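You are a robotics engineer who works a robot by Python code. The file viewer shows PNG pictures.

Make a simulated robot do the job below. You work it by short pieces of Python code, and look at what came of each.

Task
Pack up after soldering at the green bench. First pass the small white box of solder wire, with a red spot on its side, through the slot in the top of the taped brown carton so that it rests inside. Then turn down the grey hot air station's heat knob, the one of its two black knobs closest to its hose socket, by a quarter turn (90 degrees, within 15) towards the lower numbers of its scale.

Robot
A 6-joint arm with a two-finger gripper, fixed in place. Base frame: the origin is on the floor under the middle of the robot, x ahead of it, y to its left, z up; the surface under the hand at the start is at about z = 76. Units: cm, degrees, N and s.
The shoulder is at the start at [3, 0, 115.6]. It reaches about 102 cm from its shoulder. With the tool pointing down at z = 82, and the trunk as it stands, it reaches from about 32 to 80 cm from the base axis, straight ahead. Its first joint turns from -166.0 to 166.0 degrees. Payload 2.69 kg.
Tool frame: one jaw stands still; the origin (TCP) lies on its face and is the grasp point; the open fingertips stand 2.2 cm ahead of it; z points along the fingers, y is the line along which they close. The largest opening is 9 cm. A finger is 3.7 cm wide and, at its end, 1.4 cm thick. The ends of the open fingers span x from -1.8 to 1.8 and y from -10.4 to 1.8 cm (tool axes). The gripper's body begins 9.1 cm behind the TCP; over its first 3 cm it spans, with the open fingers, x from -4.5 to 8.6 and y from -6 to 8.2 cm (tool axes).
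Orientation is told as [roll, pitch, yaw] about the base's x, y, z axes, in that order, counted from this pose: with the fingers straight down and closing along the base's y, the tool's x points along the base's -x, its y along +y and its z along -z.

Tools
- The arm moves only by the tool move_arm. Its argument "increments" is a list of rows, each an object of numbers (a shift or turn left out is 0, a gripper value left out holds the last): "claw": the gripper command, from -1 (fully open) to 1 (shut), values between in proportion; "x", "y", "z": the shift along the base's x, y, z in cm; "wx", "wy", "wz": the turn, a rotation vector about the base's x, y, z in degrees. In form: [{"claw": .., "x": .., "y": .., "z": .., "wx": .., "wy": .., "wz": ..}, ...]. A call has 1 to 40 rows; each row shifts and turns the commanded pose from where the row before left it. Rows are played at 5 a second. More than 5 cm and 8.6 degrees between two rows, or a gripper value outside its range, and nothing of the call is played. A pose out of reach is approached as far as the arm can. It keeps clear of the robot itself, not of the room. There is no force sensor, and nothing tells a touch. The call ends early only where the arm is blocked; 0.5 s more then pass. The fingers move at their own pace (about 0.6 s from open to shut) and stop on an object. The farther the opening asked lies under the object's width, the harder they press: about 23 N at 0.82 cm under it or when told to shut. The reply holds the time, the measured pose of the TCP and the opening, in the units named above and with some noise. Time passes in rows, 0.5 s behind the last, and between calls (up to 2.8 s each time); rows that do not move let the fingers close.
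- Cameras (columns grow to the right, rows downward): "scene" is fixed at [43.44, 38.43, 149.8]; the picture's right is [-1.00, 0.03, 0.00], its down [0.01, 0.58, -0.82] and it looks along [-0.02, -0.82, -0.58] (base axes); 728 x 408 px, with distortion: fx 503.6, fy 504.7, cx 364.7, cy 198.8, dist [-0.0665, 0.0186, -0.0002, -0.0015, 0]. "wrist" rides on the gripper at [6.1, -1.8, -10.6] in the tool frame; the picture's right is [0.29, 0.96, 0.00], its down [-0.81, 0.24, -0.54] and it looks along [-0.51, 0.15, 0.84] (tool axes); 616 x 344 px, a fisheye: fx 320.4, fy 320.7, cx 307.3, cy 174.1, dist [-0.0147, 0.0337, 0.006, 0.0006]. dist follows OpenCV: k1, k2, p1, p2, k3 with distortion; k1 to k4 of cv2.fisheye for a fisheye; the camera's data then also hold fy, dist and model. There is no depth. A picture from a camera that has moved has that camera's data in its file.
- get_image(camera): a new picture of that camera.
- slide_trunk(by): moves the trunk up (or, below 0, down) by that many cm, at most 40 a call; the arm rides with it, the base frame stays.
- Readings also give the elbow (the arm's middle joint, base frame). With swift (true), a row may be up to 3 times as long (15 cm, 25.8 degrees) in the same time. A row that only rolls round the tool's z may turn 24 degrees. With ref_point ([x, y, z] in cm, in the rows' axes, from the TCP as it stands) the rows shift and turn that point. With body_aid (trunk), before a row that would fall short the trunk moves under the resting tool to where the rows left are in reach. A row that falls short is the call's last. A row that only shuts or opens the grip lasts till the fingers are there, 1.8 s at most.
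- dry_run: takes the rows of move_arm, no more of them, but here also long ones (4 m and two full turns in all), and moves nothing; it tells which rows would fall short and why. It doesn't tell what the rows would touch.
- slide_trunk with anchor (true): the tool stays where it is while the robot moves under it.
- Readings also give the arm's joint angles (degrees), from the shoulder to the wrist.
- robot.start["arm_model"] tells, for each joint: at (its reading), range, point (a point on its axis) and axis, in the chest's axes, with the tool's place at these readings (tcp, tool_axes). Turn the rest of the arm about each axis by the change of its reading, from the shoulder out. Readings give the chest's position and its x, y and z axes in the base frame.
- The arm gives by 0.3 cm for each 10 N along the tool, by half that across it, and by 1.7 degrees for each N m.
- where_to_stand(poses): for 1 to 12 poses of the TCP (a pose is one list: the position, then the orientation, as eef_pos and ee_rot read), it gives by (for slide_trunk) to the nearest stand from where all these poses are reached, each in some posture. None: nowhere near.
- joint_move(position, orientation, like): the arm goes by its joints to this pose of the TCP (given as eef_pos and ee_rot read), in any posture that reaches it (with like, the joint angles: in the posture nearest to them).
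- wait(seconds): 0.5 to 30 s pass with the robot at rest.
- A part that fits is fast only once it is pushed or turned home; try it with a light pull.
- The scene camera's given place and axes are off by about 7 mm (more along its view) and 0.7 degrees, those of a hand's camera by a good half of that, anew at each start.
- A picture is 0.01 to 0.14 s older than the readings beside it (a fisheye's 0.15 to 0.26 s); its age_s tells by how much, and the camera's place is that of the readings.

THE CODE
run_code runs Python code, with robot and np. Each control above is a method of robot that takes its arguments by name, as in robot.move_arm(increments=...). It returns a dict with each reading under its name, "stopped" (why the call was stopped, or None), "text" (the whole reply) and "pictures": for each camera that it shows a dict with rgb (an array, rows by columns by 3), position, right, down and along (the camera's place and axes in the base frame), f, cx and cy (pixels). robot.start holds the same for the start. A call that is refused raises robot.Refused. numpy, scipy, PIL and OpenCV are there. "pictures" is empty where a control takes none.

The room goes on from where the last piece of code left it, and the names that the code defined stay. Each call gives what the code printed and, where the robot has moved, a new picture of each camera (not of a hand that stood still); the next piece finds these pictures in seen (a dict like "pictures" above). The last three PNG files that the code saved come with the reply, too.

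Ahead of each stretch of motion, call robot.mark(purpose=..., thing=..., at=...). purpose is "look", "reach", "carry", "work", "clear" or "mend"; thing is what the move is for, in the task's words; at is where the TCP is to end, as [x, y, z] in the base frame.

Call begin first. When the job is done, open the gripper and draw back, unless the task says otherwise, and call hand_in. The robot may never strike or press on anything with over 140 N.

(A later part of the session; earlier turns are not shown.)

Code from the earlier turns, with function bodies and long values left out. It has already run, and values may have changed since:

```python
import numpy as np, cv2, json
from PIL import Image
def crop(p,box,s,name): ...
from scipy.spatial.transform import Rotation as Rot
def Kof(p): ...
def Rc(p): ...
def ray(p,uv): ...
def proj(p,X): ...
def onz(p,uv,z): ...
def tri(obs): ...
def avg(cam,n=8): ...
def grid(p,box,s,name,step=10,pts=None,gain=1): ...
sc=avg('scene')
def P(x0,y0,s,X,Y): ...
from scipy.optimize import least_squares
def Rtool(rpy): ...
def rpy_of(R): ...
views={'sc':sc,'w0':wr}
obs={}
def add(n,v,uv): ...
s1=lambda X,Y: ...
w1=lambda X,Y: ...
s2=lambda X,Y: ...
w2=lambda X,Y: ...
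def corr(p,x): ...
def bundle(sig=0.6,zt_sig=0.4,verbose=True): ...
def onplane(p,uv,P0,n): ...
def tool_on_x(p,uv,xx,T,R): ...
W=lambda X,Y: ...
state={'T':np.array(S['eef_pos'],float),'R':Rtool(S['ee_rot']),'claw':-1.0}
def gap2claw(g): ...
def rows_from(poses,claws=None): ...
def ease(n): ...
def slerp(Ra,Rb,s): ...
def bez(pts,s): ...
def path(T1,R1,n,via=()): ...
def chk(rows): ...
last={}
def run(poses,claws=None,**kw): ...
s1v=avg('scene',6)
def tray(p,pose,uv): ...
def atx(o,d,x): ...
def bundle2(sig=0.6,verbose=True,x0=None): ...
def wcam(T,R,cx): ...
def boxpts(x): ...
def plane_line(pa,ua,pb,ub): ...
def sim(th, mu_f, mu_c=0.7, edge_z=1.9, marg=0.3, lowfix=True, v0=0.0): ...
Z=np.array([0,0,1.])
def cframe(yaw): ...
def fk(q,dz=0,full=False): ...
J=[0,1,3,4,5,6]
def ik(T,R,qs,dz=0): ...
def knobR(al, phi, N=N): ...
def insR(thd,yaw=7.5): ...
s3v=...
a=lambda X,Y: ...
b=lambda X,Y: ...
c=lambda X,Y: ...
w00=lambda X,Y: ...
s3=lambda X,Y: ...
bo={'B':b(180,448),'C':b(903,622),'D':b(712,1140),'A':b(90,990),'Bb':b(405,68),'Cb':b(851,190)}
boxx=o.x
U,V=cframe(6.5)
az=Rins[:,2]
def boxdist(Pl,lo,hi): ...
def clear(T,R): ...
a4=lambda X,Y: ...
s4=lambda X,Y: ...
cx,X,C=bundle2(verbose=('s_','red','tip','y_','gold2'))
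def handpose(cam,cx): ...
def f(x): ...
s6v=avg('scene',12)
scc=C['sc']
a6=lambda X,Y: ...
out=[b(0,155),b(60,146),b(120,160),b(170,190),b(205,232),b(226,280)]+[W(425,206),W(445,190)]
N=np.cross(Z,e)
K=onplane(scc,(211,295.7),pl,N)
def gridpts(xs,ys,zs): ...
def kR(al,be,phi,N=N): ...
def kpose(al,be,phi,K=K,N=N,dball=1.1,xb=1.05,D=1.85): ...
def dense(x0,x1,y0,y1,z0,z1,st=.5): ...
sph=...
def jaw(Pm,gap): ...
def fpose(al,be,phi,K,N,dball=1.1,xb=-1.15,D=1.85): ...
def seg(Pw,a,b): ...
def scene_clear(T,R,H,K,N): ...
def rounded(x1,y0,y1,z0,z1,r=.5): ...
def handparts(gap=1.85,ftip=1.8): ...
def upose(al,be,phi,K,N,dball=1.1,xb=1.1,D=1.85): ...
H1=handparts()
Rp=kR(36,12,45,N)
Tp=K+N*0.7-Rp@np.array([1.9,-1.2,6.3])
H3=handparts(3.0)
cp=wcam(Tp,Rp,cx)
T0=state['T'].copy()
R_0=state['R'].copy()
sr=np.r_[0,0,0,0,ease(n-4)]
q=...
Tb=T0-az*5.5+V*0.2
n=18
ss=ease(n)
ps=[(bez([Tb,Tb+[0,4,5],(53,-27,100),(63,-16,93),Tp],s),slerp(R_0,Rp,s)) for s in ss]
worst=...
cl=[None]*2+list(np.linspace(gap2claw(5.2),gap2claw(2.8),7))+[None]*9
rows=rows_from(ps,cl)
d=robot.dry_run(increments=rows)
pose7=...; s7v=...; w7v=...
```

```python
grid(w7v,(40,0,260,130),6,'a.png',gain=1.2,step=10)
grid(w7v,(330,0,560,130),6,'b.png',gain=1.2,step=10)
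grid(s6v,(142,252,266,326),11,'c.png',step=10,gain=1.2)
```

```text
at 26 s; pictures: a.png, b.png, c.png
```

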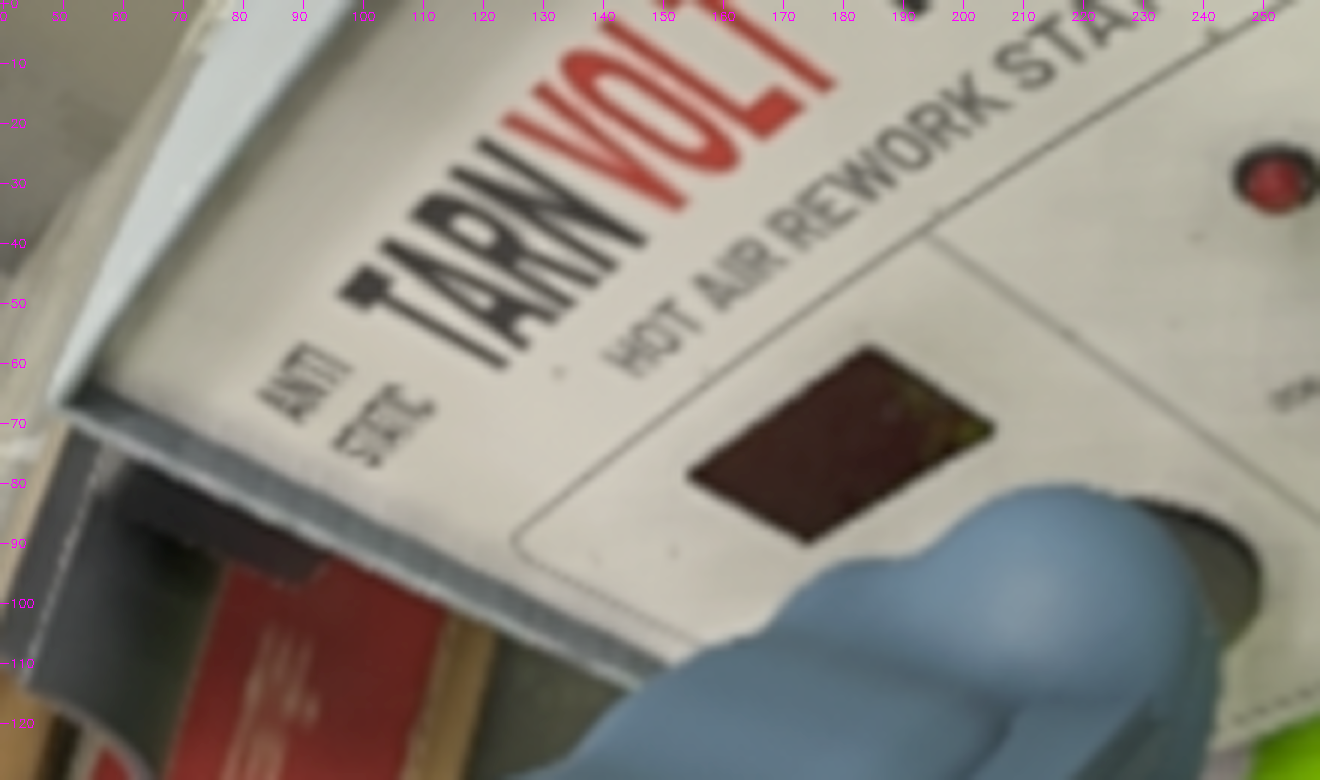

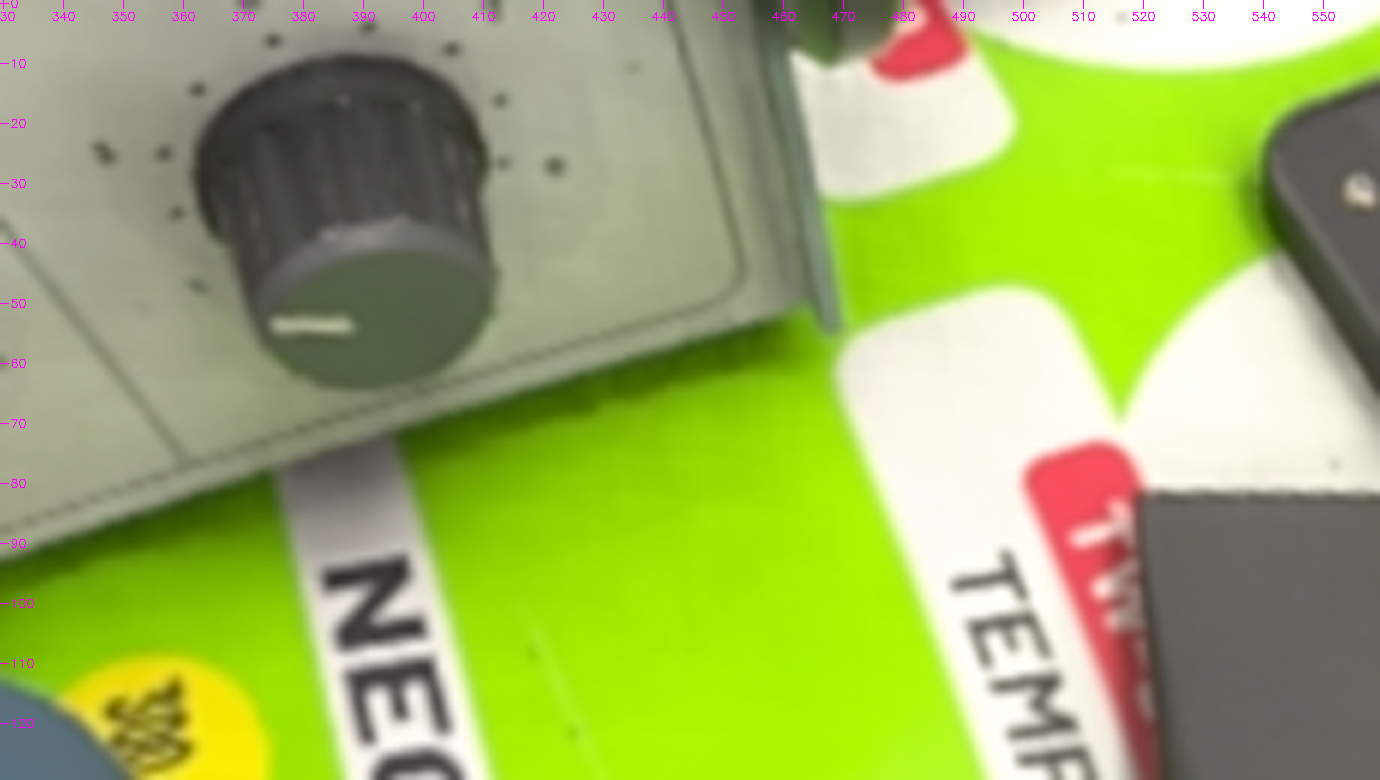

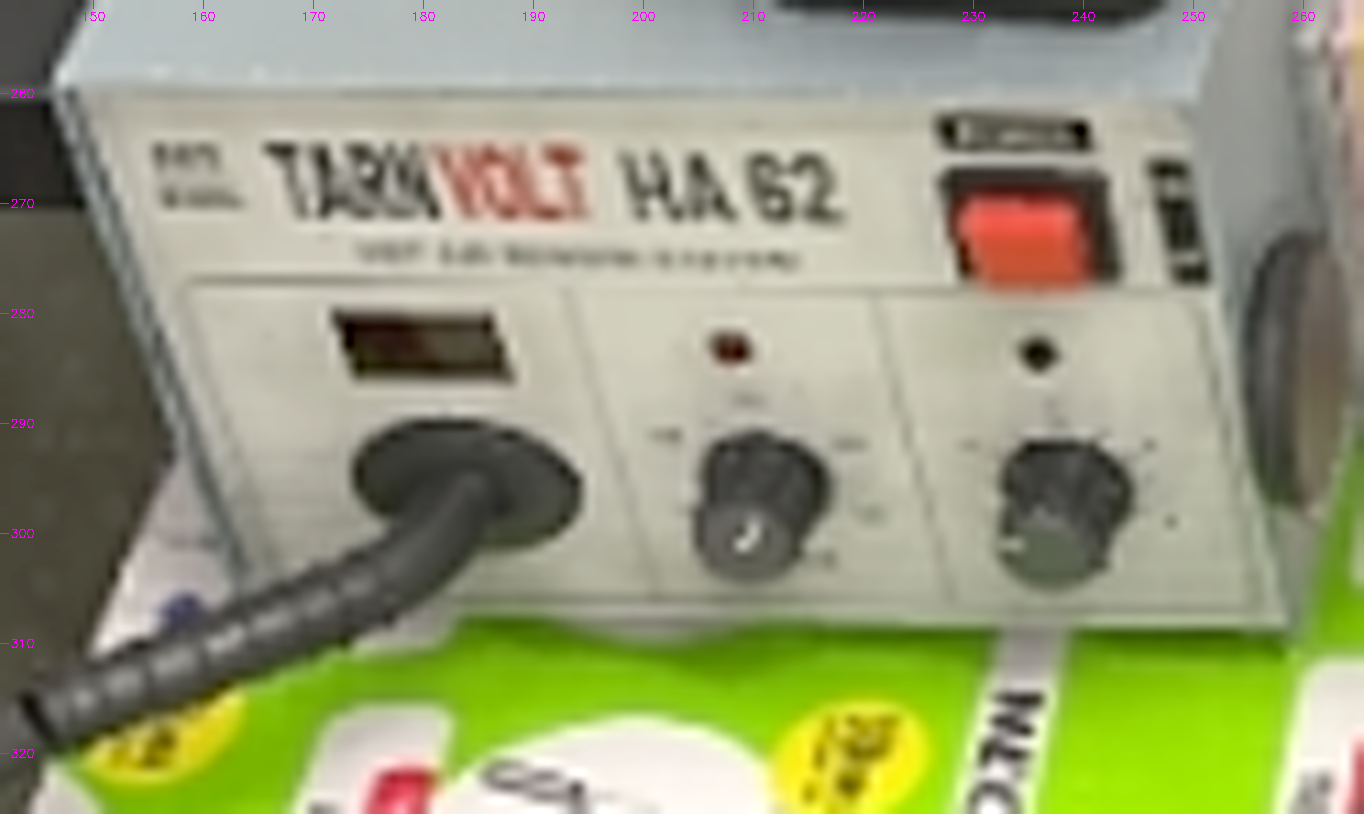

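```python
views['w7']=w7v
A7=lambda X,Y:P(40,0,6,X,Y); B7=lambda X,Y:P(330,0,6,X,Y); K7=lambda X,Y:P(220,0,8,X,Y); SC=lambda X,Y:P(142,252,11,X,Y)
for n_,u7,us in [('p_d1',A7(683,474),SC(332,310)),('p_d2',A7(870,342),SC(494,314)),('p_d3',A7(999,431),SC(515,382)),('p_d4',A7(807,547),SC(354,379)),
  ('p_j1',A7(927,231),SC(566,286)),('p_j2',K7(507,842),SC(657,601)),('p_j3',B7(190,465),SC(952,605)),('p_anti',A7(305,382),SC(186,157)),('p_stat',A7(383,425),SC(200,198)),
  ('p_200',K7(290,524),SC(667,436)),('p_300',K7(400,352),SC(748,400)),('p_400',K7(704,334),SC(848,444)),('p_480',K7(847,492),SC(869,514)),('p_n2',B7(104,153),SC(971,446)),('p_n8',B7(555,166),SC(1171,521)),
  ('p_led',K7(264,237),SC(731,347)),('p_T',A7(497,366),SC(293,216)),('k_mark',K7(565,678),SC(752,532)),('k_mark2',B7(312,326),SC(1013,543)),('q_cor',A7(50,405),SC(53,78)),('q_cor2',B7(832,333),SC(1297,634)),('t_N',B7(372,600),SC(1020,707))]:
    add(n_,'w7',u7); add(n_,'sc',us)
add('gold2','w7',W(1470,183)); add('t_45','w7',W(492,689)); add('t_45','sc',P(130,210,5,62,734))
add('screw','w7',W(1337,76)); add('screw','sc',s1(138,407))
def bundleP():
    names=[n for n in obs if len(obs[n])>1]; wv=[v for v in views if views[v]['model']=='fisheye']
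    X0=np.array([X.get(n,tri([(views[v],uv) for v,uv in obs[n].items()])[0]) if not n.startswith(('p_','k_','q_')) else onplane(scc,obs[n]['sc'],K,N) for n in names]); k=15+6*len(wv)
    def cams(x):
        cs={}
        for v,p in views.items():
            y=x[:13].copy()
            if v in wv: j=15+6*wv.index(v); y[6:12]+=x[j:j+6]
            cs[v]=corr(p,y)
        return cs
    ip=[i for i,n in enumerate(names) if n.startswith('p_')]; it=[i for i,n in enumerate(names) if n.startswith('t_')]
    idx={v:[i for i,n in enumerate(names) if v in obs[n]] for v in views}; uv={v:np.array([obs[names[i]][v] for i in idx[v]]) for v in views}
    def res(x):
        cs=cams(x); X=x[k:].reshape(-1,3); r=[]
        for v in views: r.append(((proj(cs[v],X[idx[v]]).reshape(-1,2)-uv[v])/(.4 if v=='sc' else .6)).ravel())
        r.append(x[:6]/np.array([.4,.4,.7,.45,.45,.45])); r.append(x[6:12]/np.array([.25,.25,.35,.28,.28,.28]))
        r.append(x[15:k]/np.tile([.12,.12,.12,.15,.15,.15],len(wv)))
        r.append([(x[12]-76)/.4]); r.append((X[it,2]-x[12])/.05); r.append((X[ip,1]-x[13]+x[14]*(X[ip,0]-72))/.02)
        return np.concatenate(r)
    o=least_squares(res,np.r_[cx,-28.5,.05,np.zeros(k-15),X0.ravel()],loss='soft_l1',f_scale=1.5,max_nfev=40)
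    return o,dict(zip(names,o.x[k:].reshape(-1,3))),cams(o.x),k
o,X,C,k=bundleP(); cx=o.x[:13]; print(o.x[:15].round(3),o.cost); print(o.x[15:k].reshape(-1,6))
for n in X:
    if 'w7' in obs[n]: print(n,X[n],{v:np.round(proj(C[v],X[n])-uv,1).tolist() for v,uv in obs[n].items()})
N=np.array([o.x[14],1,0]); N/=np.linalg.norm(N); P0=np.array([72,o.x[13],80]); E=np.cross(N,Z)
ticks=[K7(*q) for q in [(357,520),(373,451),(445,391),(553,367),(665,379),(748,428),(777,495)]]
def circ(cam,uvs,d):
    Pw=np.array([onplane(cam,u,P0+N*d,N) for u in uvs]); L=np.c_[(Pw-P0)@E,Pw[:,2]-80]
    s=np.linalg.lstsq(np.c_[2*L,np.ones(len(L))],(L**2).sum(1),rcond=None)[0]; return s[:2],np.sqrt(s[2]+s[:2]@s[:2]),L
c_,r_,L=circ(C['w7'],ticks,0); print('ticks',c_,r_,np.degrees(np.arctan2(-(L-c_)[:,0],(L-c_)[:,1])))
top=[K7(*q) for q in [(430,705),(462,665),(510,645),(565,638),(630,646),(680,668),(706,705),(690,748),(640,780),(565,793),(500,783),(450,752)]]
for d in (1.2,1.4,1.6,1.8): print(d,circ(C['w7'],top,d)[:2])
```

```text
[ -0.2   -0.09   0.02   0.43   0.48  -0.39   0.02  -0.21   0.24   0.17  -0.33   0.14  76.06 -28.06   0.05] 33.278105329529865
[[ 0.   -0.01 -0.18  0.01  0.   -0.03]
 [-0.04 -0.02  0.02  0.03  0.04  0.02]
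 [ 0.04  0.03  0.03  0.01 -0.03 -0.  ]
 [ 0.01  0.03  0.19 -0.02 -0.05 -0.02]
 [-0.03 -0.04 -0.01  0.03  0.03 -0.01]
 [ 0.03 -0.04 -0.02 -0.02 -0.07  0.09]]
gold2 [ 56.12 -23.8   76.7 ] {'w4': [-0.3, -0.0], 'w3': [0.5, -0.0], 'sc': [-0.2, 0.1], 'w7': [0.1, -0.1]}
p_d1 [ 78.44 -28.39  84.32] {'w7': [0.1, -0.1], 'sc': [-0.2, -0.0]}
p_d2 [ 75.63 -28.25  84.33] {'w7': [0.0, 0.0], 'sc': [-0.0, -0.1]}
p_d3 [ 75.66 -28.25  82.73] {'w7': [0.1, -0.1], 'sc': [-0.2, -0.1]}
p_d4 [ 78.48 -28.39  82.72] {'w7': [0.2, -0.2], 'sc': [-0.3, -0.1]}
p_j1 [ 74.24 -28.18  84.94] {'w7': [-0.1, -0.0], 'sc': [0.1, 0.2]}
p_j2 [ 74.3  -28.18  77.39] {'w7': [0.1, 0.1], 'sc': [-0.1, -0.2]}
p_j3 [ 69.02 -27.9   77.4 ] {'w7': [-0.1, 0.0], 'sc': [0.2, 0.0]}
p_anti [ 80.01 -28.48  87.77] {'w7': [-0.1, 0.1], 'sc': [0.1, 0.0]}
p_stat [ 80.02 -28.48  86.88] {'w7': [0.0, 0.0], 'sc': [0.0, -0.1]}
p_200 [ 73.22 -28.12  81.47] {'w7': [-0.1, 0.1], 'sc': [0.2, 0.0]}
p_300 [ 71.66 -28.04  82.38] {'w7': [-0.1, 0.0], 'sc': [0.1, 0.0]}
p_400 [ 70.08 -27.96  81.47] {'w7': [-0.0, 0.2], 'sc': [0.2, -0.3]}
p_480 [ 70.07 -27.96  79.68] {'w7': [-0.0, 0.1], 'sc': [0.1, -0.1]}
p_n2 [ 67.99 -27.85  81.47] {'w7': [0.0, 0.2], 'sc': [0.1, -0.3]}
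p_n8 [ 64.84 -27.68  79.69] {'w7': [0.0, 0.1], 'sc': [-0.0, -0.2]}
p_led [ 71.7  -28.04  83.63] {'w7': [-0.1, 0.0], 'sc': [0.1, 0.0]}
p_T [ 78.46 -28.4   86.5 ] {'w7': [-0.2, 0.3], 'sc': [0.5, -0.1]}
k_mark [ 71.44 -26.18  81.1 ] {'w7': [-0.1, -0.1], 'sc': [0.0, 0.2]}
k_mark2 [ 66.82 -25.36  81.58] {'w7': [-0.0, -0.1], 'sc': [-0.1, 0.3]}
q_cor [ 81.65 -28.19  89.74] {'w7': [-0.0, -0.3], 'sc': [-0.2, 0.4]}
q_cor2 [ 62.99 -27.17  77.09] {'w7': [0.0, -0.4], 'sc': [-0.2, 0.8]}
t_N [ 67.89 -26.68  76.06] {'w7': [0.1, -0.2], 'sc': [-0.2, 0.3]}
t_45 [ 82.79 -17.68  76.06] {'w7': [0.2, 0.1], 'sc': [-0.2, -0.2]}
screw [ 57.69 -27.14  76.78] {'w7': [0.0, 0.2], 'sc': [0.1, -0.3]}
ticks [-0.35  0.56] 1.3650186978554475 [-60.17 -30.28   0.55  29.86  59.23  89.05 118.81]
1.2 (array([ 0.05, -0.03]), np.float64(0.882867658246241))
1.4 (array([-0.1,  0.2]), np.float64(0.8645555420175354))
1.6 (array([-0.26,  0.44]), np.float64(0.8462434257888275))
1.8 (array([-0.41,  0.68]), np.float64(0.8279313095601204))
at 26 s; pictures: none, as the robot has not moved
```

```python
K=P0+E*c_[0]+Z*c_[1]; print('K',K,'N',N); scc=C['sc']; ZT=cx[12]
def loc(Pw): Pw=np.atleast_2d(Pw); return np.c_[(Pw-K)@E,(Pw-K)@N,Pw[:,2]-K[2]]
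pm=loc([onplane(C['w7'],K7(*q),K+N*1.71,N) for q in [(562,648),(568,708)]]); print(pm,np.degrees(np.arctan2(-(pm[0]-pm[1])[0],(pm[0]-pm[1])[2])))
for d in (0,.3,.6):
    print(d,'flange sc',circ(scc,[SC(*q) for q in [(352,470),(375,432),(450,418),(530,435),(580,485),(560,535),(515,548),(375,510)]],d)[:2],'w7 pts',loc([onplane(C['w7'],K7(*q),K+N*d,N) for q in [(243,780),(215,715),(120,672),(215,845)]])[:,[0,2]].ravel())
print('hose',[loc(onz(scc,SC(*q),z))[0] for q,z in [((465,490),80.55),((420,545),80.5),((370,580),80.3),((200,645),80),((45,712),79.6)]])
def scene_clear(T,R,H,K,N):
    E=np.cross(N,Z); out={}
    for k,v in H.items():
        Pw=T+v@R.T; L=np.c_[(Pw-K)@E,(Pw-K)@N,Pw[:,2]-K[2]]
        pan=boxdist(L,[-8.7,-26,-4],[10.1,0,9.2]); ins=pan==0; pan[ins]=L[ins,1]
        dd={'bench':Pw[:,2]-ZT-np.where(Pw[:,0]<63.5,1.1,0),'panel':pan,'hood':boxdist(L,[-8.7,-26,9],[10.1,.45,9.3]),'switch':boxdist(L,[-6.9,0,5],[-4.2,1,7.5]),'knob2':seg(L,(-5.25,0,0),(-5.25,1,0))-1.15,
            'hose':np.minimum.reduce([seg(L,(5.25,0,0),(5.3,1.0,0)),seg(L,(5.3,1.0,0),(6.0,2.2,-.1)),seg(L,(6.0,2.2,-.1),(11.5,4.7,-.9))])-.65,
            'flange':np.hypot(np.maximum(np.hypot(L[:,0]-5.25,L[:,2])-1.9,0),np.maximum(L[:,1]-.35,0))}
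        for o_,d_ in dd.items():
            if o_ not in out or d_.min()<out[o_][0]: out[o_]=(round(float(d_.min()),2),k)
    return out
Te7,Re7=handpose(C['w7'],cx); print(Te7,rpy_of(Re7),pose7[0],'fk',fk(np.array(last['joint angles']),-20.83)[0])
H1=handparts(1.9); H2=handparts(2.5)
for al,be in [(30,8),(30,12),(36,8),(36,12),(42,6),(42,10),(48,8)]:
    T_,R_=upose(al,be,0,K,N,dball=1.2,xb=1.0,D=1.88); print('al',al,'be',be,'panel gap',{k:float((((T_+v@R_.T)-K)@N).min().round(2)) for k,v in H1.items() if k in('fix','ball','cam')},'open ball',(((T_+H2['ball']@R_.T)-K)@N).min().round(2))
    q=np.array([3,56,0,87,-99,66,20.])
    for phi in (68,64,60,55,0,-15,-22,-26,-30):
        T_,R_=upose(al,be,phi,K,N,dball=1.2,xb=1.0,D=1.88); q_,e_=ik(T_,R_,q,-20.8)
        if e_<.05:q=q_
        c2=scene_clear(T_,R_,H1 if phi>-20 else H2,K,N); print('   ',phi,'J4',round(q_[3]),round(e_,1),' '.join(f'{k}:{v[0]}{v[1]}' for k,v in c2.items() if v[0]<1.2 and k!='panel'))
```

```text
K [ 71.65 -28.04  80.56] N [0.05 1.   0.  ]
[[-0.36  1.71  0.64]
 [-0.05  1.71  0.1 ]] 30.209707613238965
0 flange sc (array([5.06, 0.17]), np.float64(1.8424069710520776)) w7 pts [ 3.76 -1.25  3.37 -0.47  3.56  0.35  4.52 -1.83]
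0.3 flange sc (array([4.89, 0.49]), np.float64(1.8338825549192557)) w7 pts [ 3.46 -0.92  3.08 -0.16  3.27  0.64  4.2  -1.48]
0.6 flange sc (array([4.72, 0.81]), np.float64(1.8253581387864364)) w7 pts [ 3.16 -0.58  2.79  0.16  2.97  0.93  3.88 -1.13]
hose [array([ 5.19,  0.48, -0.01]), array([ 5.59,  1.7 , -0.06]), array([ 6.3 ,  2.33, -0.26]), array([ 8.88,  3.59, -0.56]), array([11.22,  4.79, -0.96])]
[ 70.75 -21.41  81.69] [-52.13  29.19  37.81] [ 70.79 -21.28  81.53] fk [ 70.43 -21.34  81.95]
al 30 be 8 panel gap {'fix': 0.02, 'ball': 0.12, 'cam': 6.42} open ball -0.07
    68 J4 90 0.0 bench:-1.72hous
    64 J4 89 0.0 bench:-1.26hous flange:1.16ball
    60 J4 88 0.0 bench:-0.92hous flange:1.12ball
    55 J4 86 0.0 bench:-0.48hous flange:1.06ball
    0 J4 58 0.0 hose:0.91mov flange:0.55mov
    -15 J4 45 0.0 bench:1.14ball hose:0.78mov flange:0.55mov
    -22 J4 39 0.0 bench:0.68ball hose:0.41mov flange:0.23ball
    -26 J4 34 0.0 bench:0.57ball hose:0.49mov flange:0.34ball
    -30 J4 28 0.0 bench:0.43mov hose:0.63mov flange:0.44mov
al 30 be 12 panel gap {'fix': 0.24, 'ball': 0.12, 'cam': 6.39} open ball -0.12
    68 J4 89 0.0 bench:-0.75hous
    64 J4 88 0.0 bench:-0.38hous flange:1.15ball
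    60 J4 86 0.0 bench:-0.07hous flange:1.09ball
    55 J4 85 0.0 bench:0.34hous flange:1.04ball
    0 J4 52 0.0 hose:0.84mov flange:0.44mov
    -15 J4 37 0.0 bench:1.12ball hose:0.68mov flange:0.44mov
    -22 J4 27 0.0 bench:0.66ball hose:0.25mov flange:0.25ball
    -26 J4 17 0.0 bench:0.54ball hose:0.31mov flange:0.3mov
    -30 J4 12 0.4 bench:0.39mov hose:0.48mov flange:0.3mov
al 36 be 8 panel gap {'fix': 0.06, 'ball': 0.1, 'cam': 5.27} open ball -0.08
    68 J4 94 0.0 bench:-2.02hous
    64 J4 93 0.0 bench:-1.33hous
    60 J4 92 0.0 bench:-0.62hous
    55 J4 91 0.0 bench:0.24hous
    0 J4 58 0.0 hose:0.91mov flange:0.47mov
    -15 J4 44 0.0 hose:0.72mov flange:0.46mov
    -22 J4 35 0.0 bench:0.78ball hose:0.28mov flange:0.26ball
    -26 J4 27 0.0 bench:0.66ball hose:0.3mov flange:0.34ball
    -30 J4 12 0.0 bench:0.55ball hose:0.38mov flange:0.35mov
al 36 be 12 panel gap {'fix': 0.27, 'ball': 0.1, 'cam': 5.26} open ball -0.13
    68 J4 94 0.0 bench:-1.0hous
    64 J4 92 0.0 bench:-0.34hous
    60 J4 91 0.0 bench:0.34hous
    55 J4 89 0.0 bench:1.03hous
    0 J4 53 0.0 hose:0.84mov flange:0.36mov
    -15 J4 35 0.0 hose:0.62mov flange:0.36mov
    -22 J4 20 0.0 bench:0.75ball hose:0.11mov flange:0.22mov
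    -26 J4 12 0.4 bench:0.63ball hose:0.13mov flange:0.22mov
    -30 J4 12 1.0 bench:0.51ball hose:0.19mov flange:0.22mov
al 42 be 6 panel gap {'fix': 0.01, 'ball': 0.08, 'cam': 4.04} open ball -0.07
    68 J4 99 0.0 bench:-2.07hous
    64 J4 98 0.0 bench:-1.27hous
    60 J4 97 0.0 bench:-0.64hous
    55 J4 96 0.0 bench:0.06hous
    0 J4 61 0.0 hose:0.94mov flange:0.46mov
    -15 J4 45 0.0 hose:0.71mov flange:0.41mov
    -22 J4 35 0.0 bench:0.91ball hose:0.24mov flange:0.25ball
    -26 J4 26 0.0 bench:0.78ball hose:0.23mov flange:0.33mov
    -30 J4 12 0.2 bench:0.67ball hose:0.22mov flange:0.33mov
al 42 be 10 panel gap {'fix': 0.22, 'ball': 0.08, 'cam': 4.04} open ball -0.12
    68 J4 98 0.0 bench:-1.12hous
    64 J4 97 0.0 bench:-0.35hous
    60 J4 96 0.0 bench:0.34hous
    55 J4 94 0.0 bench:1.09hous
    0 J4 56 0.0 hose:0.88mov flange:0.34mov
    -15 J4 38 0.0 hose:0.62mov flange:0.32mov
    -22 J4 23 0.0 bench:0.88ball hose:0.08mov flange:0.2mov
    -26 J4 12 0.5 bench:0.74ball hose:0.05mov flange:0.2mov
    -30 J4 12 1.2 bench:0.62ball hose:0.03mov flange:0.2mov
al 48 be 8 panel gap {'fix': 0.19, 'ball': 0.07, 'cam': 2.77} open ball -0.1
    68 J4 102 0.0 bench:-1.23hous
    64 J4 101 0.0 bench:-0.51hous
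    60 J4 100 0.0 bench:-0.11hous
    55 J4 98 0.0 bench:0.67hous
    0 J4 59 0.0 hose:0.92mov flange:0.33mov
    -15 J4 39 0.0 hose:0.62mov flange:0.28mov
    -22 J4 23 0.0 bench:1.03ball hose:0.05mov flange:0.18mov
    -26 J4 12 0.5 bench:0.89ball hose:-0.01mov flange:0.18mov
    -30 J4 12 1.4 bench:0.77ball hose:-0.06mov flange:0.19mov
at 26 s; pictures: none, as the robot has not moved
```

```python
def housing(c=(0,5.75,-12.9),hs=(3.6,2.3,1.5),tilt=28,r=.9):
    pts=np.concatenate([sph*r+np.array(hs)*s-r*np.array(s) for s in gridpts([-1,1],[-1,1],[-1,1])])
    return np.array(c)+pts@Rot.from_rotvec([-np.radians(tilt),0,0]).as_matrix().T
def overlay(img,cam,T,R,parts,box,s):
    x0,y0,x1,y1=box; im=cv2.resize(img['rgb'][y0:y1,x0:x1],None,fx=s,fy=s,interpolation=cv2.INTER_CUBIC).copy()
    for v in parts:
        uv=(proj(cam,T+v@R.T)-[x0,y0]+.5)*s; cv2.polylines(im,[cv2.convexHull(uv.astype(np.int32))],True,(255,0,0),1)
    return im
Hs=housing(); print(Hs.min(0),Hs.max(0))
def parts(g): H=handparts(g); return [Hs,H['ball'],H['fix'],H['mov']]
T3,R3=handpose(C['w3'],cx); T1,R1=handpose(C['w1'],cx); T0_,R0_=handpose(C['w0'],cx)
i1=overlay(s3v,scc,T3,R3,parts(3.5),(305,90,435,190),6); i2=overlay(s1v,scc,T1,R1,parts(5.6),(370,205,460,305),6); i3=overlay(sc,scc,T0_,R0_,parts(9),(380,0,460,100),6)
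Image.fromarray(np.hstack([i1,i2,i3])).save('a.png')
ct=wcam(np.zeros(3),np.eye(3),cx); H=handparts(2.79)
i4=overlay(w7v,ct,np.zeros(3),np.eye(3),[H['ball'],H['fix'][H['fix'][:,2]>-1],H['mov'][H['mov'][:,2]>-4]],(130,60,400,260),4)
i5=overlay(s7v,scc,Te7,Re7,parts(2.79),(160,280,260,380),8)
Image.fromarray(np.hstack([i4,i5])).save('b.png')
```

```text
[ -3.59   3.33 -14.99] [  3.6    8.17 -10.81]
at 26 s; pictures: a.png, b.png
```

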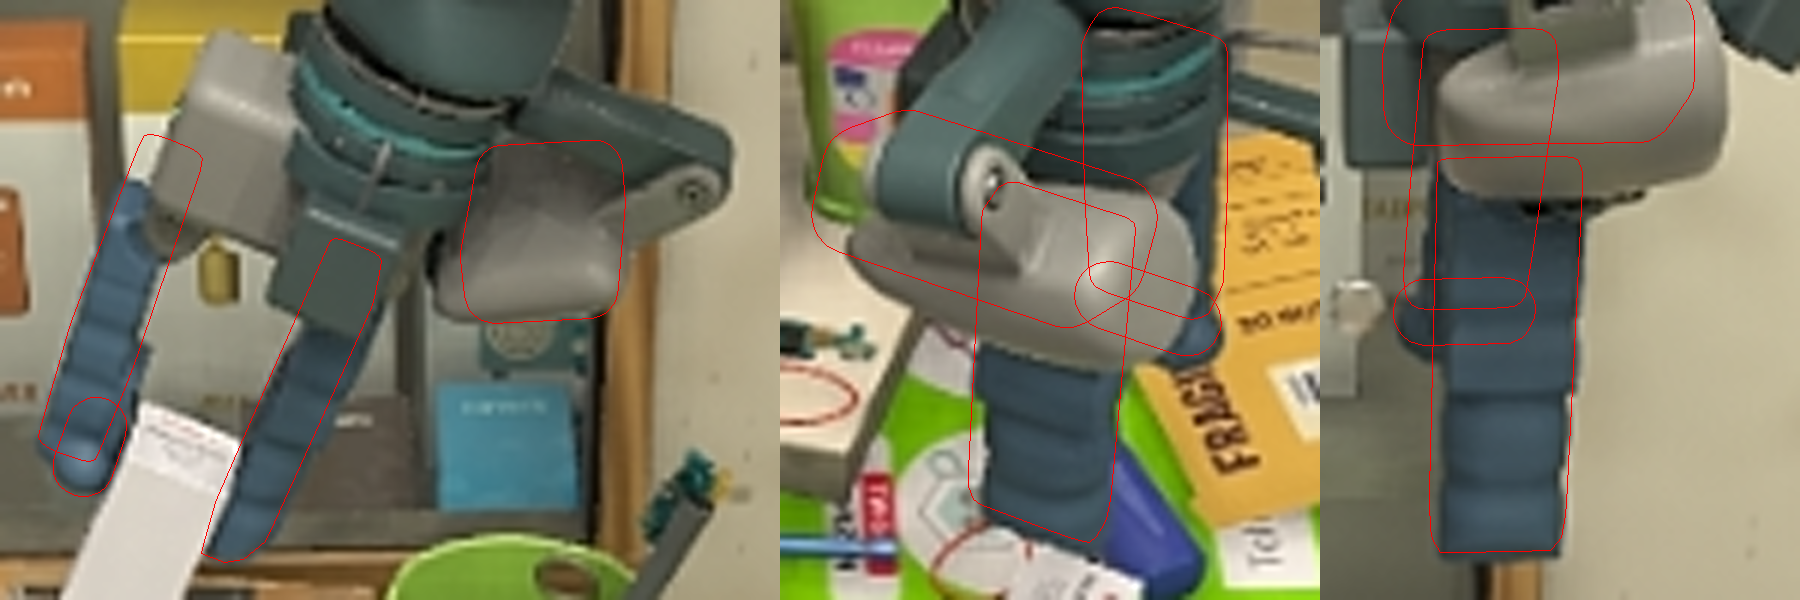

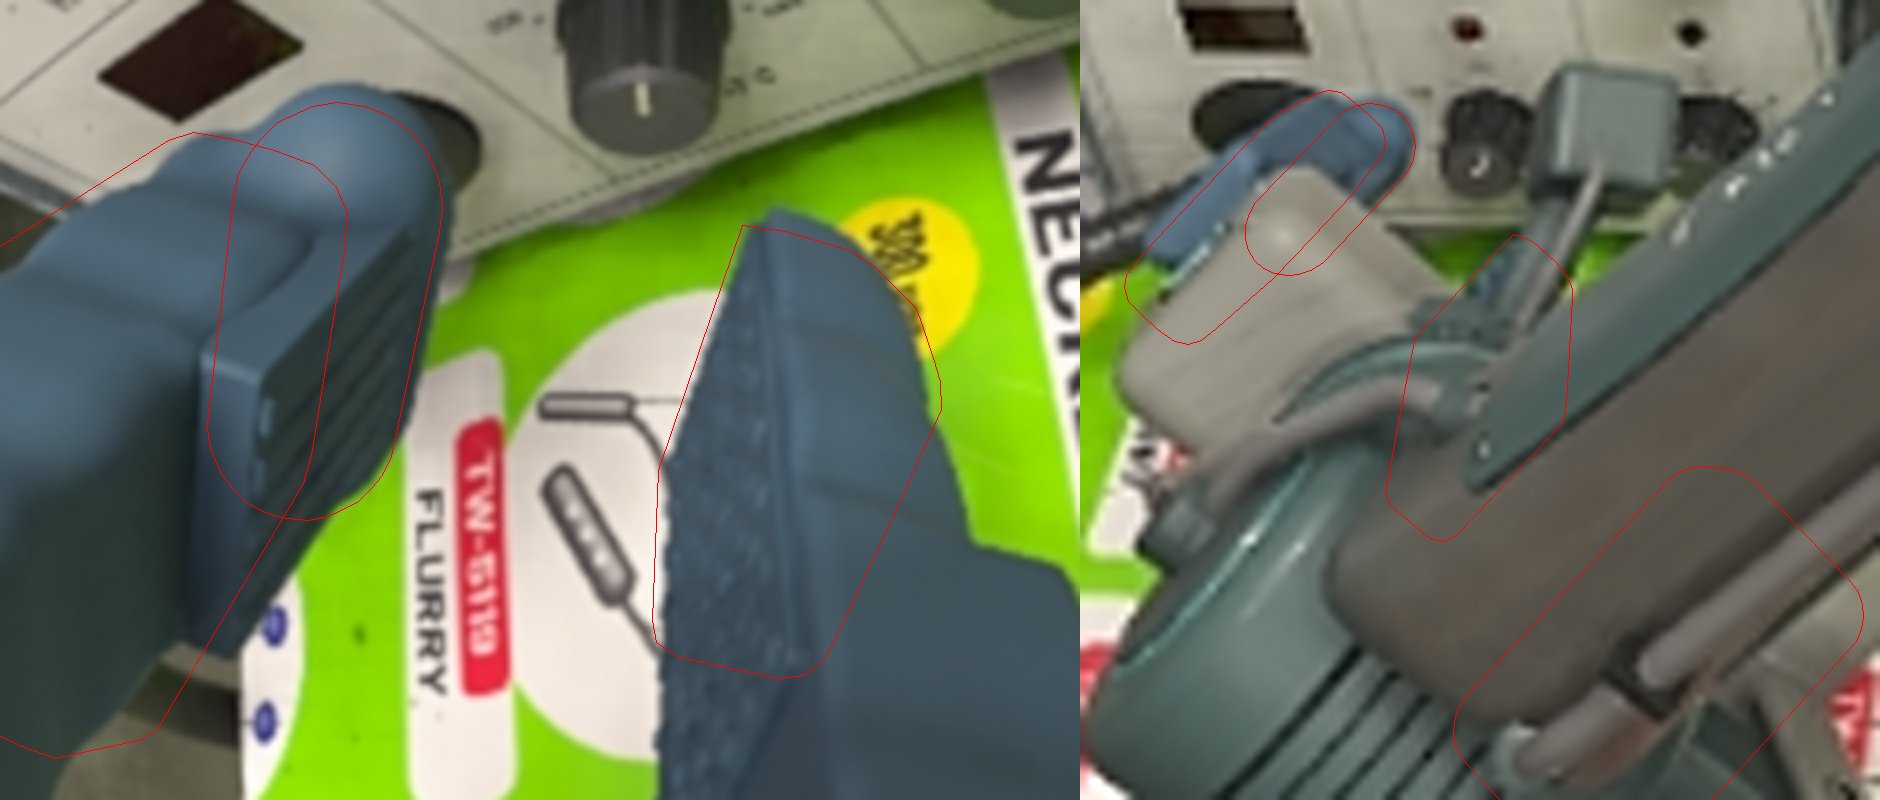

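```python
def f(x):
    B=boxpts(x); return np.r_[np.concatenate([proj(ct,B[k])-bo[k] for k in bo]),(x[7]-3.57)/.03,(x[8]-7.25)/.1,x[3]/2,x[4]/2]
ob=least_squares(f,boxx); print('box in hand',ob.x)
def ballfit(out,rad=.98):
    D=ray(ct,out); n_=np.linalg.lstsq(D,np.ones(len(D)),rcond=None)[0]; ang=np.arccos(1/np.linalg.norm(n_)); n_/=np.linalg.norm(n_); return ct['position']+n_*rad/np.sin(ang),n_,ang
b35=ballfit(out); b28=ballfit([A7(*q) for q in [(925,552),(960,515),(1010,490),(1060,484),(1120,497),(1170,535),(1200,580)]]); b55=ballfit([P(100,50,4,*q) for q in [(115,125),(150,88),(200,68),(245,80),(280,112),(297,150)]])
print(b35,b28,b55,sep='\n')
for dist in (12,12.5,13): print(dist,[ct['position']+b_[1]*dist for b_ in (b28,b35,b55)])
print('fixed tip',[tool_on_x(ct,K7(830,888),xx,np.zeros(3),np.eye(3)) for xx in (1.85,1.75,1.65)],[tool_on_x(ct,K7(783,926),xx,np.zeros(3),np.eye(3)) for xx in (1.85,1.65,1.5)])
Hs=housing(c=(1.0,5.75,-12.0),hs=(3.45,2.45,1.55))
i1=overlay(s3v,scc,T3,R3,[Hs],(305,90,435,190),6); i2=overlay(s1v,scc,T1,R1,[Hs],(370,205,460,305),6); i3=overlay(sc,scc,T0_,R0_,[Hs],(380,0,460,100),6)
Image.fromarray(np.hstack([i1,i2,i3])).save('a.png')
```

```text
box in hand [-0.15  0.04 -0.65  1.24  0.43  0.13  3.38  3.57  7.25]
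(array([ 1.34, -4.58,  0.65]), array([-0.39, -0.23,  0.89]), np.float64(0.07993614830306846))
(array([ 1.38, -3.82,  0.5 ]), array([-0.4 , -0.17,  0.9 ]), np.float64(0.08198217248584187))
(array([ 1.18, -6.66,  0.89]), array([-0.38, -0.37,  0.85]), np.float64(0.07451810482235485))
12 [array([ 1.37, -3.83,  0.53]), array([ 1.45, -4.52,  0.41]), array([ 1.62, -6.23, -0.1 ])]
12.5 [array([ 1.17, -3.91,  0.98]), array([ 1.25, -4.64,  0.86]), array([ 1.43, -6.42,  0.32])]
13 [array([ 0.97, -4.  ,  1.43]), array([ 1.06, -4.75,  1.3 ]), array([ 1.24, -6.6 ,  0.75])]
fixed tip [array([1.85, 0.25, 1.85]), array([1.75, 0.3 , 2.13]), array([1.65, 0.35, 2.41])] [array([ 1.85, -0.02,  1.14]), array([1.65, 0.06, 1.67]), array([1.5 , 0.12, 2.06])]
at 26 s; pictures: a.png
```

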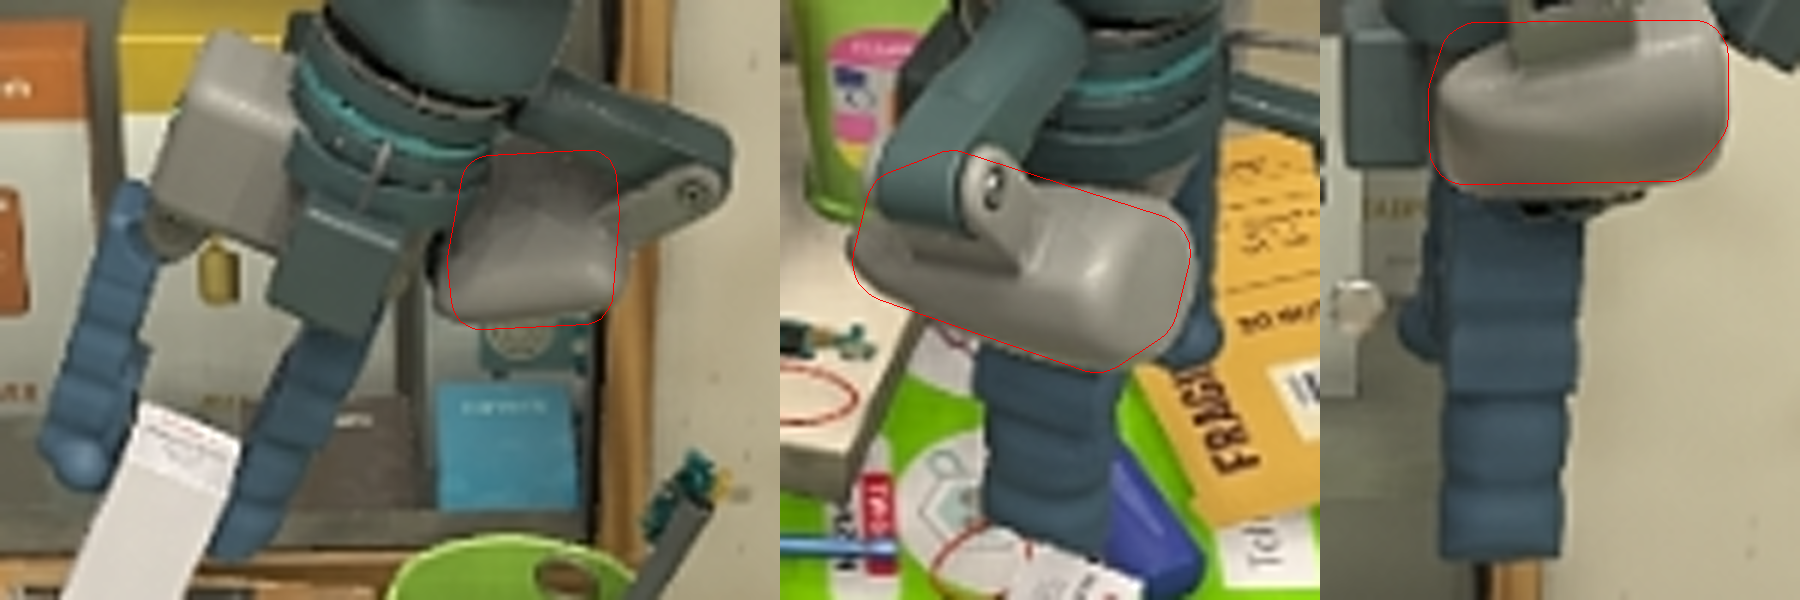

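```python
HG=np.array([0,-4.85,-8.85]); BC=np.array([1.3,-4.58,.65])
def handparts(gap=1.85,ftip=2.1):
    H={}
    H['fix']=np.r_[rounded(1.85,0,1.85,-9,.8,.4),rounded(1.8,0,1.5,.8,ftip-.5,.3),dense(-1.7,1.7,0.1,.8,ftip-.2,ftip)]
    H['ball']=jaw(np.r_[sph*.98+BC,sph*.98+BC*[-1,1,1]],gap)
    H['mov']=jaw(np.r_[rounded(1.9,-6.25,-4.3,-4,0,.6),rounded(1.9,-6.6,-4.6,-10,-4,.6)],gap)
    H['blk']=dense(-4.5,0,-1.6,1.3,-13,-9.1,1.5); H['motor']=dense(-2.2,2.2,-6,-1,-16.5,-9.1,2)
    H['hous']=np.r_[housing(c=(1.0,5.75,-11.9),hs=(3.65,2.7,1.75))[::2],gridpts([-1,2.5],[9.9],[-18.5,-15.5])]
    H['cam']=sph*2.1+[6.7,-2,-11.4]
    H['wrist']=np.array([(r*np.cos(a),r*np.sin(a),z) for a in np.linspace(0,6.28,16) for r,z in((4,-12),(4.5,-18),(7,-23.8))])
    return H
def upose(al,be,phi,dball=1.3,xb=0.95,side=0.0):
    R=kR(al,be,phi,N); ey=knobR(al,phi,N)[:,1]; bc=jaw(np.array([[xb,BC[1],BC[2]]]),1.88)[0]
    T=K+N*dball-ey*(.94+.98)-R@bc
    rim=R.T@(K+N*1.55+ey*.905-T)      # knob's rim in the tool frame: put it on the fixed jaw's face
    T=T+ey*(rim[1]-0.02+side)/(R[:,1]@ey)
    return T,R
H1=handparts(1.88); H2=handparts(2.4)
for al,be in [(34,10),(34,13),(38,10),(38,13),(42,8),(42,11)]:
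    T_,R_=upose(al,be,0); print('al',al,'be',be,'panel gap',{k:float((((T_+v@R_.T)-K)@N).min().round(2)) for k,v in H1.items() if k in('fix','ball')},'open ball',(((T_+H2['ball']@R_.T)-K)@N).min().round(2),'rim',R_.T@(K+N*1.55+knobR(al,0,N)[:,1]*.905-T_))
    q=np.array([3,56,0,87,-99,66,20.])
    for phi in (70,66,62,58,-18,-22,-26):
        T_,R_=upose(al,be,phi); q_,e_=ik(T_,R_,q,-20.8)
        if e_<.05:q=q_
        c2=scene_clear(T_,R_,H2,K,N); print('   ',phi,'J4',round(q_[3]),round(e_,1),' '.join(f'{k}:{v[0]}{v[1]}' for k,v in c2.items() if v[0]<1.6 and k!='panel'))
```

```text
al 34 be 10 panel gap {'fix': 0.03, 'ball': 0.13} open ball -0.05 rim [1.09 0.02 0.64]
    70 J4 93 0.0 bench:-1.73hous flange:1.39ball
    66 J4 92 0.0 bench:-1.04hous flange:1.27ball
    62 J4 91 0.0 bench:-0.34hous hose:1.45ball flange:1.19ball
    58 J4 90 0.0 bench:0.39hous hose:1.28ball flange:1.13ball
    -18 J4 36 0.0 bench:0.86ball knob2:1.49fix hose:0.32mov flange:0.2ball
    -22 J4 30 0.0 bench:0.74ball knob2:1.45fix hose:0.34mov flange:0.29ball
    -26 J4 21 0.0 bench:0.63ball knob2:1.4fix hose:0.36mov flange:0.35ball
al 34 be 13 panel gap {'fix': 0.2, 'ball': 0.13} open ball -0.08 rim [1.17 0.02 0.76]
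    70 J4 93 0.0 bench:-0.9hous flange:1.36ball
    66 J4 91 0.0 bench:-0.24hous flange:1.24ball
    62 J4 90 0.0 bench:0.44hous hose:1.44ball flange:1.16ball
    58 J4 89 0.0 bench:1.13hous hose:1.26ball flange:1.09ball
    -18 J4 27 0.0 bench:0.84ball knob2:1.55fix hose:0.21mov flange:0.2ball
    -22 J4 12 0.0 bench:0.71ball knob2:1.53fix hose:0.2mov flange:0.26ball
    -26 J4 12 0.6 bench:0.59ball knob2:1.5fix hose:0.21mov flange:0.33mov
al 38 be 10 panel gap {'fix': 0.06, 'ball': 0.11} open ball -0.07 rim [1.1  0.02 0.63]
    70 J4 96 0.0 bench:-1.48hous flange:1.54ball
    66 J4 95 0.0 bench:-0.73hous flange:1.43ball
    62 J4 94 0.0 bench:0.04hous hose:1.59ball flange:1.35ball
    58 J4 93 0.0 bench:0.51hous hose:1.42ball flange:1.27ball
    -18 J4 34 0.0 bench:0.93ball knob2:1.5fix hose:0.27mov flange:0.21ball
    -22 J4 26 0.0 bench:0.81ball knob2:1.47fix hose:0.26mov flange:0.27ball
    -26 J4 12 0.2 bench:0.69ball knob2:1.44fix hose:0.24mov flange:0.35ball
al 38 be 13 panel gap {'fix': 0.22, 'ball': 0.11} open ball -0.1 rim [1.19 0.02 0.74]
    70 J4 96 0.0 bench:-0.68hous flange:1.51ball
    66 J4 94 0.0 bench:0.05hous flange:1.4ball
    62 J4 93 0.0 bench:0.79hous hose:1.58ball flange:1.31ball
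    58 J4 92 0.0 bench:1.3fix hose:1.39ball flange:1.23ball
    -18 J4 25 0.0 bench:0.91ball knob2:1.56fix hose:0.16mov flange:0.22ball
    -22 J4 12 0.3 bench:0.78ball knob2:1.55fix hose:0.13mov flange:0.26ball
    -26 J4 12 0.9 bench:0.66ball knob2:1.54fix hose:0.09mov flange:0.26mov
al 42 be 8 panel gap {'fix': -0.02, 'ball': 0.09} open ball -0.07 rim [1.05 0.02 0.54]
    70 J4 99 0.0 bench:-1.76hous
    66 J4 98 0.0 bench:-1.26hous
    62 J4 97 0.0 bench:-0.71hous flange:1.53ball
    58 J4 96 0.0 bench:-0.08hous hose:1.58ball flange:1.45ball
    -18 J4 37 0.0 bench:1.04ball knob2:1.49fix hose:0.28mov flange:0.22ball
    -22 J4 29 0.0 bench:0.91ball knob2:1.45fix hose:0.26mov flange:0.28ball
    -26 J4 12 0.0 bench:0.78ball knob2:1.41fix hose:0.23mov flange:0.36mov
al 42 be 11 panel gap {'fix': 0.15, 'ball': 0.09} open ball -0.09 rim [1.15 0.02 0.65]
    70 J4 99 0.0 bench:-1.01hous
    66 J4 98 0.0 bench:-0.28hous flange:1.57ball
    62 J4 96 0.0 bench:0.12hous flange:1.49ball
    58 J4 95 0.0 bench:0.59hous hose:1.56ball flange:1.41ball
    -18 J4 29 0.0 bench:1.01ball knob2:1.53fix hose:0.19mov flange:0.22ball
    -22 J4 12 0.0 bench:0.88ball knob2:1.52fix hose:0.15mov flange:0.26mov
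    -26 J4 12 0.8 bench:0.75ball knob2:1.5fix hose:0.09mov flange:0.26mov
at 26 s; pictures: none, as the robot has not moved
```

```python
def stroke(s,p0=(38,18,66,1.38),p1=(35,9.5,-24,1.36)):
    p=np.array(p0)*(1-s)+np.array(p1)*s; return upose(p[0],p[1],p[2],dball=p[3])
def gapat(T,R):
    for g in np.arange(2.6,1.2,-.02):
        c=jaw(np.array([[x,BC[1],BC[2]] for x in np.linspace(-1.3,1.3,27)]),g); L=loc(T+c@R.T)
        if (np.hypot(L[:,0],L[:,2])-.98-.93).min()<0: i=np.hypot(L[:,0],L[:,2]).argmin(); return round(g,2),round(L[i,1],2)
q=np.array(last['joint angles'])
for s in np.linspace(0,1,9):
    T_,R_=stroke(s); q,e_=ik(T_,R_,q,-20.8); g,db=gapat(T_,R_); Hh=handparts(g)
    c2=scene_clear(T_,R_,Hh,K,N); print(round(s,2),T_,q[J].round(0),round(e_,1),'gap',g,db,'fixgap',(((T_+Hh['fix']@R_.T)-K)@N).min().round(2),' '.join(f'{k}:{v[0]}{v[1]}' for k,v in c2.items() if v[0]<1.6))
Ts,Rs=stroke(0); print(scene_clear(Ts,Rs,handparts(2.3),K,N))
off=state['T']-Te7; print('cmd-true',off,Rot.from_matrix(state['R']@Re7.T).as_rotvec(degrees=True))
ps=path(Ts+off,Rs,8)+[(stroke(s)[0]+off,stroke(s)[1]) for s in ease(18)]
rows=rows_from(ps); print(chk(rows)); print(robot.dry_run(increments=rows)['text'])
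```

```text
0.0 [ 72.11 -24.93  80.02] [  6.  49.  93. -99.  47.  37.] 0.0 gap 1.8 1.22 fixgap 0.59 bench:1.44hous panel:0.24ball
0.12 [ 71.97 -24.97  79.94] [  6.  50.  88. -85.  48.  16.] 0.0 gap 1.82 1.2 fixgap 0.52 bench:1.37fix panel:0.23ball hose:1.53ball flange:1.51ball
0.25 [ 71.82 -25.02  79.88] [  6.  51.  82. -74.  52.  -4.] 0.0 gap 1.82 1.2 fixgap 0.46 bench:1.15fix panel:0.22ball hose:1.33ball flange:1.43ball
0.38 [ 71.65 -25.06  79.87] [  6.  54.  76. -65.  58. -21.] 0.0 gap 1.84 1.19 fixgap 0.39 bench:1.07fix panel:0.21ball hose:1.13mov flange:1.3ball
0.5 [ 71.48 -25.1   79.89] [  5.  57.  69. -59.  65. -36.] 0.0 gap 1.84 1.19 fixgap 0.33 bench:1.05fix panel:0.21ball hose:0.97mov flange:1.0mov
0.62 [ 71.31 -25.15  79.95] [  5.  61.  61. -56.  73. -50.] 0.0 gap 1.86 1.17 fixgap 0.26 bench:1.16fix panel:0.2ball knob2:1.5fix hose:0.98mov flange:0.66mov
0.75 [ 71.16 -25.19  80.06] [  5.  66.  52. -54.  82. -63.] 0.0 gap 1.86 1.17 fixgap 0.2 bench:1.4fix panel:0.19ball knob2:1.48fix hose:0.94mov flange:0.54mov
0.88 [ 71.04 -25.24  80.19] [  5.  72.  41. -54.  91. -77.] 0.0 gap 1.86 1.23 fixgap 0.13 bench:1.26ball panel:0.13fix knob2:1.55fix hose:0.79mov flange:0.57mov
1.0 [ 70.95 -25.29  80.36] [  5.  80.  27. -56. 101. -92.] 0.0 gap 1.86 1.23 fixgap 0.07 bench:0.99ball panel:0.07fix knob2:1.44fix hose:0.72mov flange:0.6mov
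{'bench': (1.44, 'hous'), 'panel': (-0.01, 'ball'), 'hood': (3.72, 'mov'), 'switch': (3.78, 'mov'), 'knob2': (2.74, 'fix'), 'hose': (1.81, 'ball'), 'flange': (1.46, 'ball')}
cmd-true [ 0.01 -0.03 -0.04] [-0.03 -0.2   0.49]
(np.float64(0.7894650161132701), np.float64(7.916172399920832))
every row is in reach
at 26 s; pictures: scene, wrist
```

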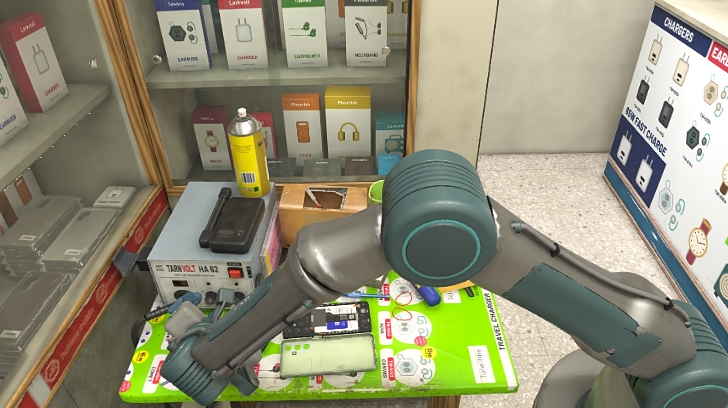

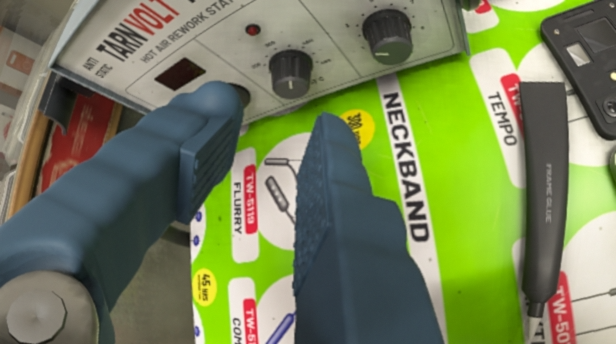

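```python
PP0=(38,16.5,66,1.42); PP1=(35,10,-24,1.40)
Ts,Rs=stroke(0,PP0,PP1); ey0=knobR(38,66,N)[:,1]
Roff=Rot.from_rotvec(np.radians([0,-.1,.4])).as_matrix()
Tn=Ts+N*1.1+ey0*0.28
ps=path(Tn+off,Roff@Rs,8,via=[Tn+off+N*1.3+Z*0.5])
for T_,R_ in ps[1::2]:
    Hh=handparts(2.4); Pw=np.concatenate([T_+v@R_.T for v in Hh.values()]); print(T_,{k:v for k,v in scene_clear(T_,R_,Hh,K,N).items() if v[0]<2},'tube',(seg(Pw,(61,-24,77),(63.3,-14.5,77))-1.4).min().round(1))
robot.mark(purpose='reach',thing="hot air station's heat knob",at=Ts.tolist())
r=run(ps,[None,None,gap2claw(2.4)]+[None]*5)
_=avg('wrist',4); w8v=avg('wrist',8); s8v=avg('scene',8); pose8=(np.array(r['eef_pos']),Rtool(r['ee_rot']))
grid(w8v,(200,0,380,170),7,'a.png',gain=1.2,step=10)
Image.fromarray(cv2.resize(w8v['rgb'],None,fx=2.4,fy=2.4,interpolation=cv2.INTER_CUBIC)).save('b.png')
grid(s8v,(140,240,330,408),6,'c.png',step=20,gain=1.1)
```

```text
[ 71.12 -21.78  81.24] {} tube 4.4
[ 71.75 -22.62  80.42] {'bench': (1.87, 'fix')} tube 3.1
[ 72.03 -23.5   79.85] {'bench': (1.28, 'hous'), 'panel': (1.48, 'ball')} tube 1.4
[ 72.04 -23.88  79.68] {'bench': (0.72, 'hous'), 'panel': (1.06, 'ball')} tube 0.8
time_s: 27.5
eef_pos: [72.08, -23.86, 79.73]
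ee_rot: [-62.5, 9.2, 34.0]
finger_gap: 2.37
joint angles: [5.2, 48.7, 0.0, 94.7, -100.4, 48.1, 38.7]
elbow: [36.06, -2.97, 118.68]
joints allow a turn about the tool's z of: [130.0, -210.0]
trunk travel left (down, up): [-1.5, 52.5]
chest position: [0.36, -0.07, 94.72]
chest axes: [[1.0, 0.0, -0.0037], [0.0, 1.0, 0.0005], [0.0037, -0.0005, 1.0]]
stopped None cmd [ 72.04 -23.88  79.68] [-62.61   9.17  34.13]
at 28 s; pictures: scene, wrist, a.png, b.png, c.png
```

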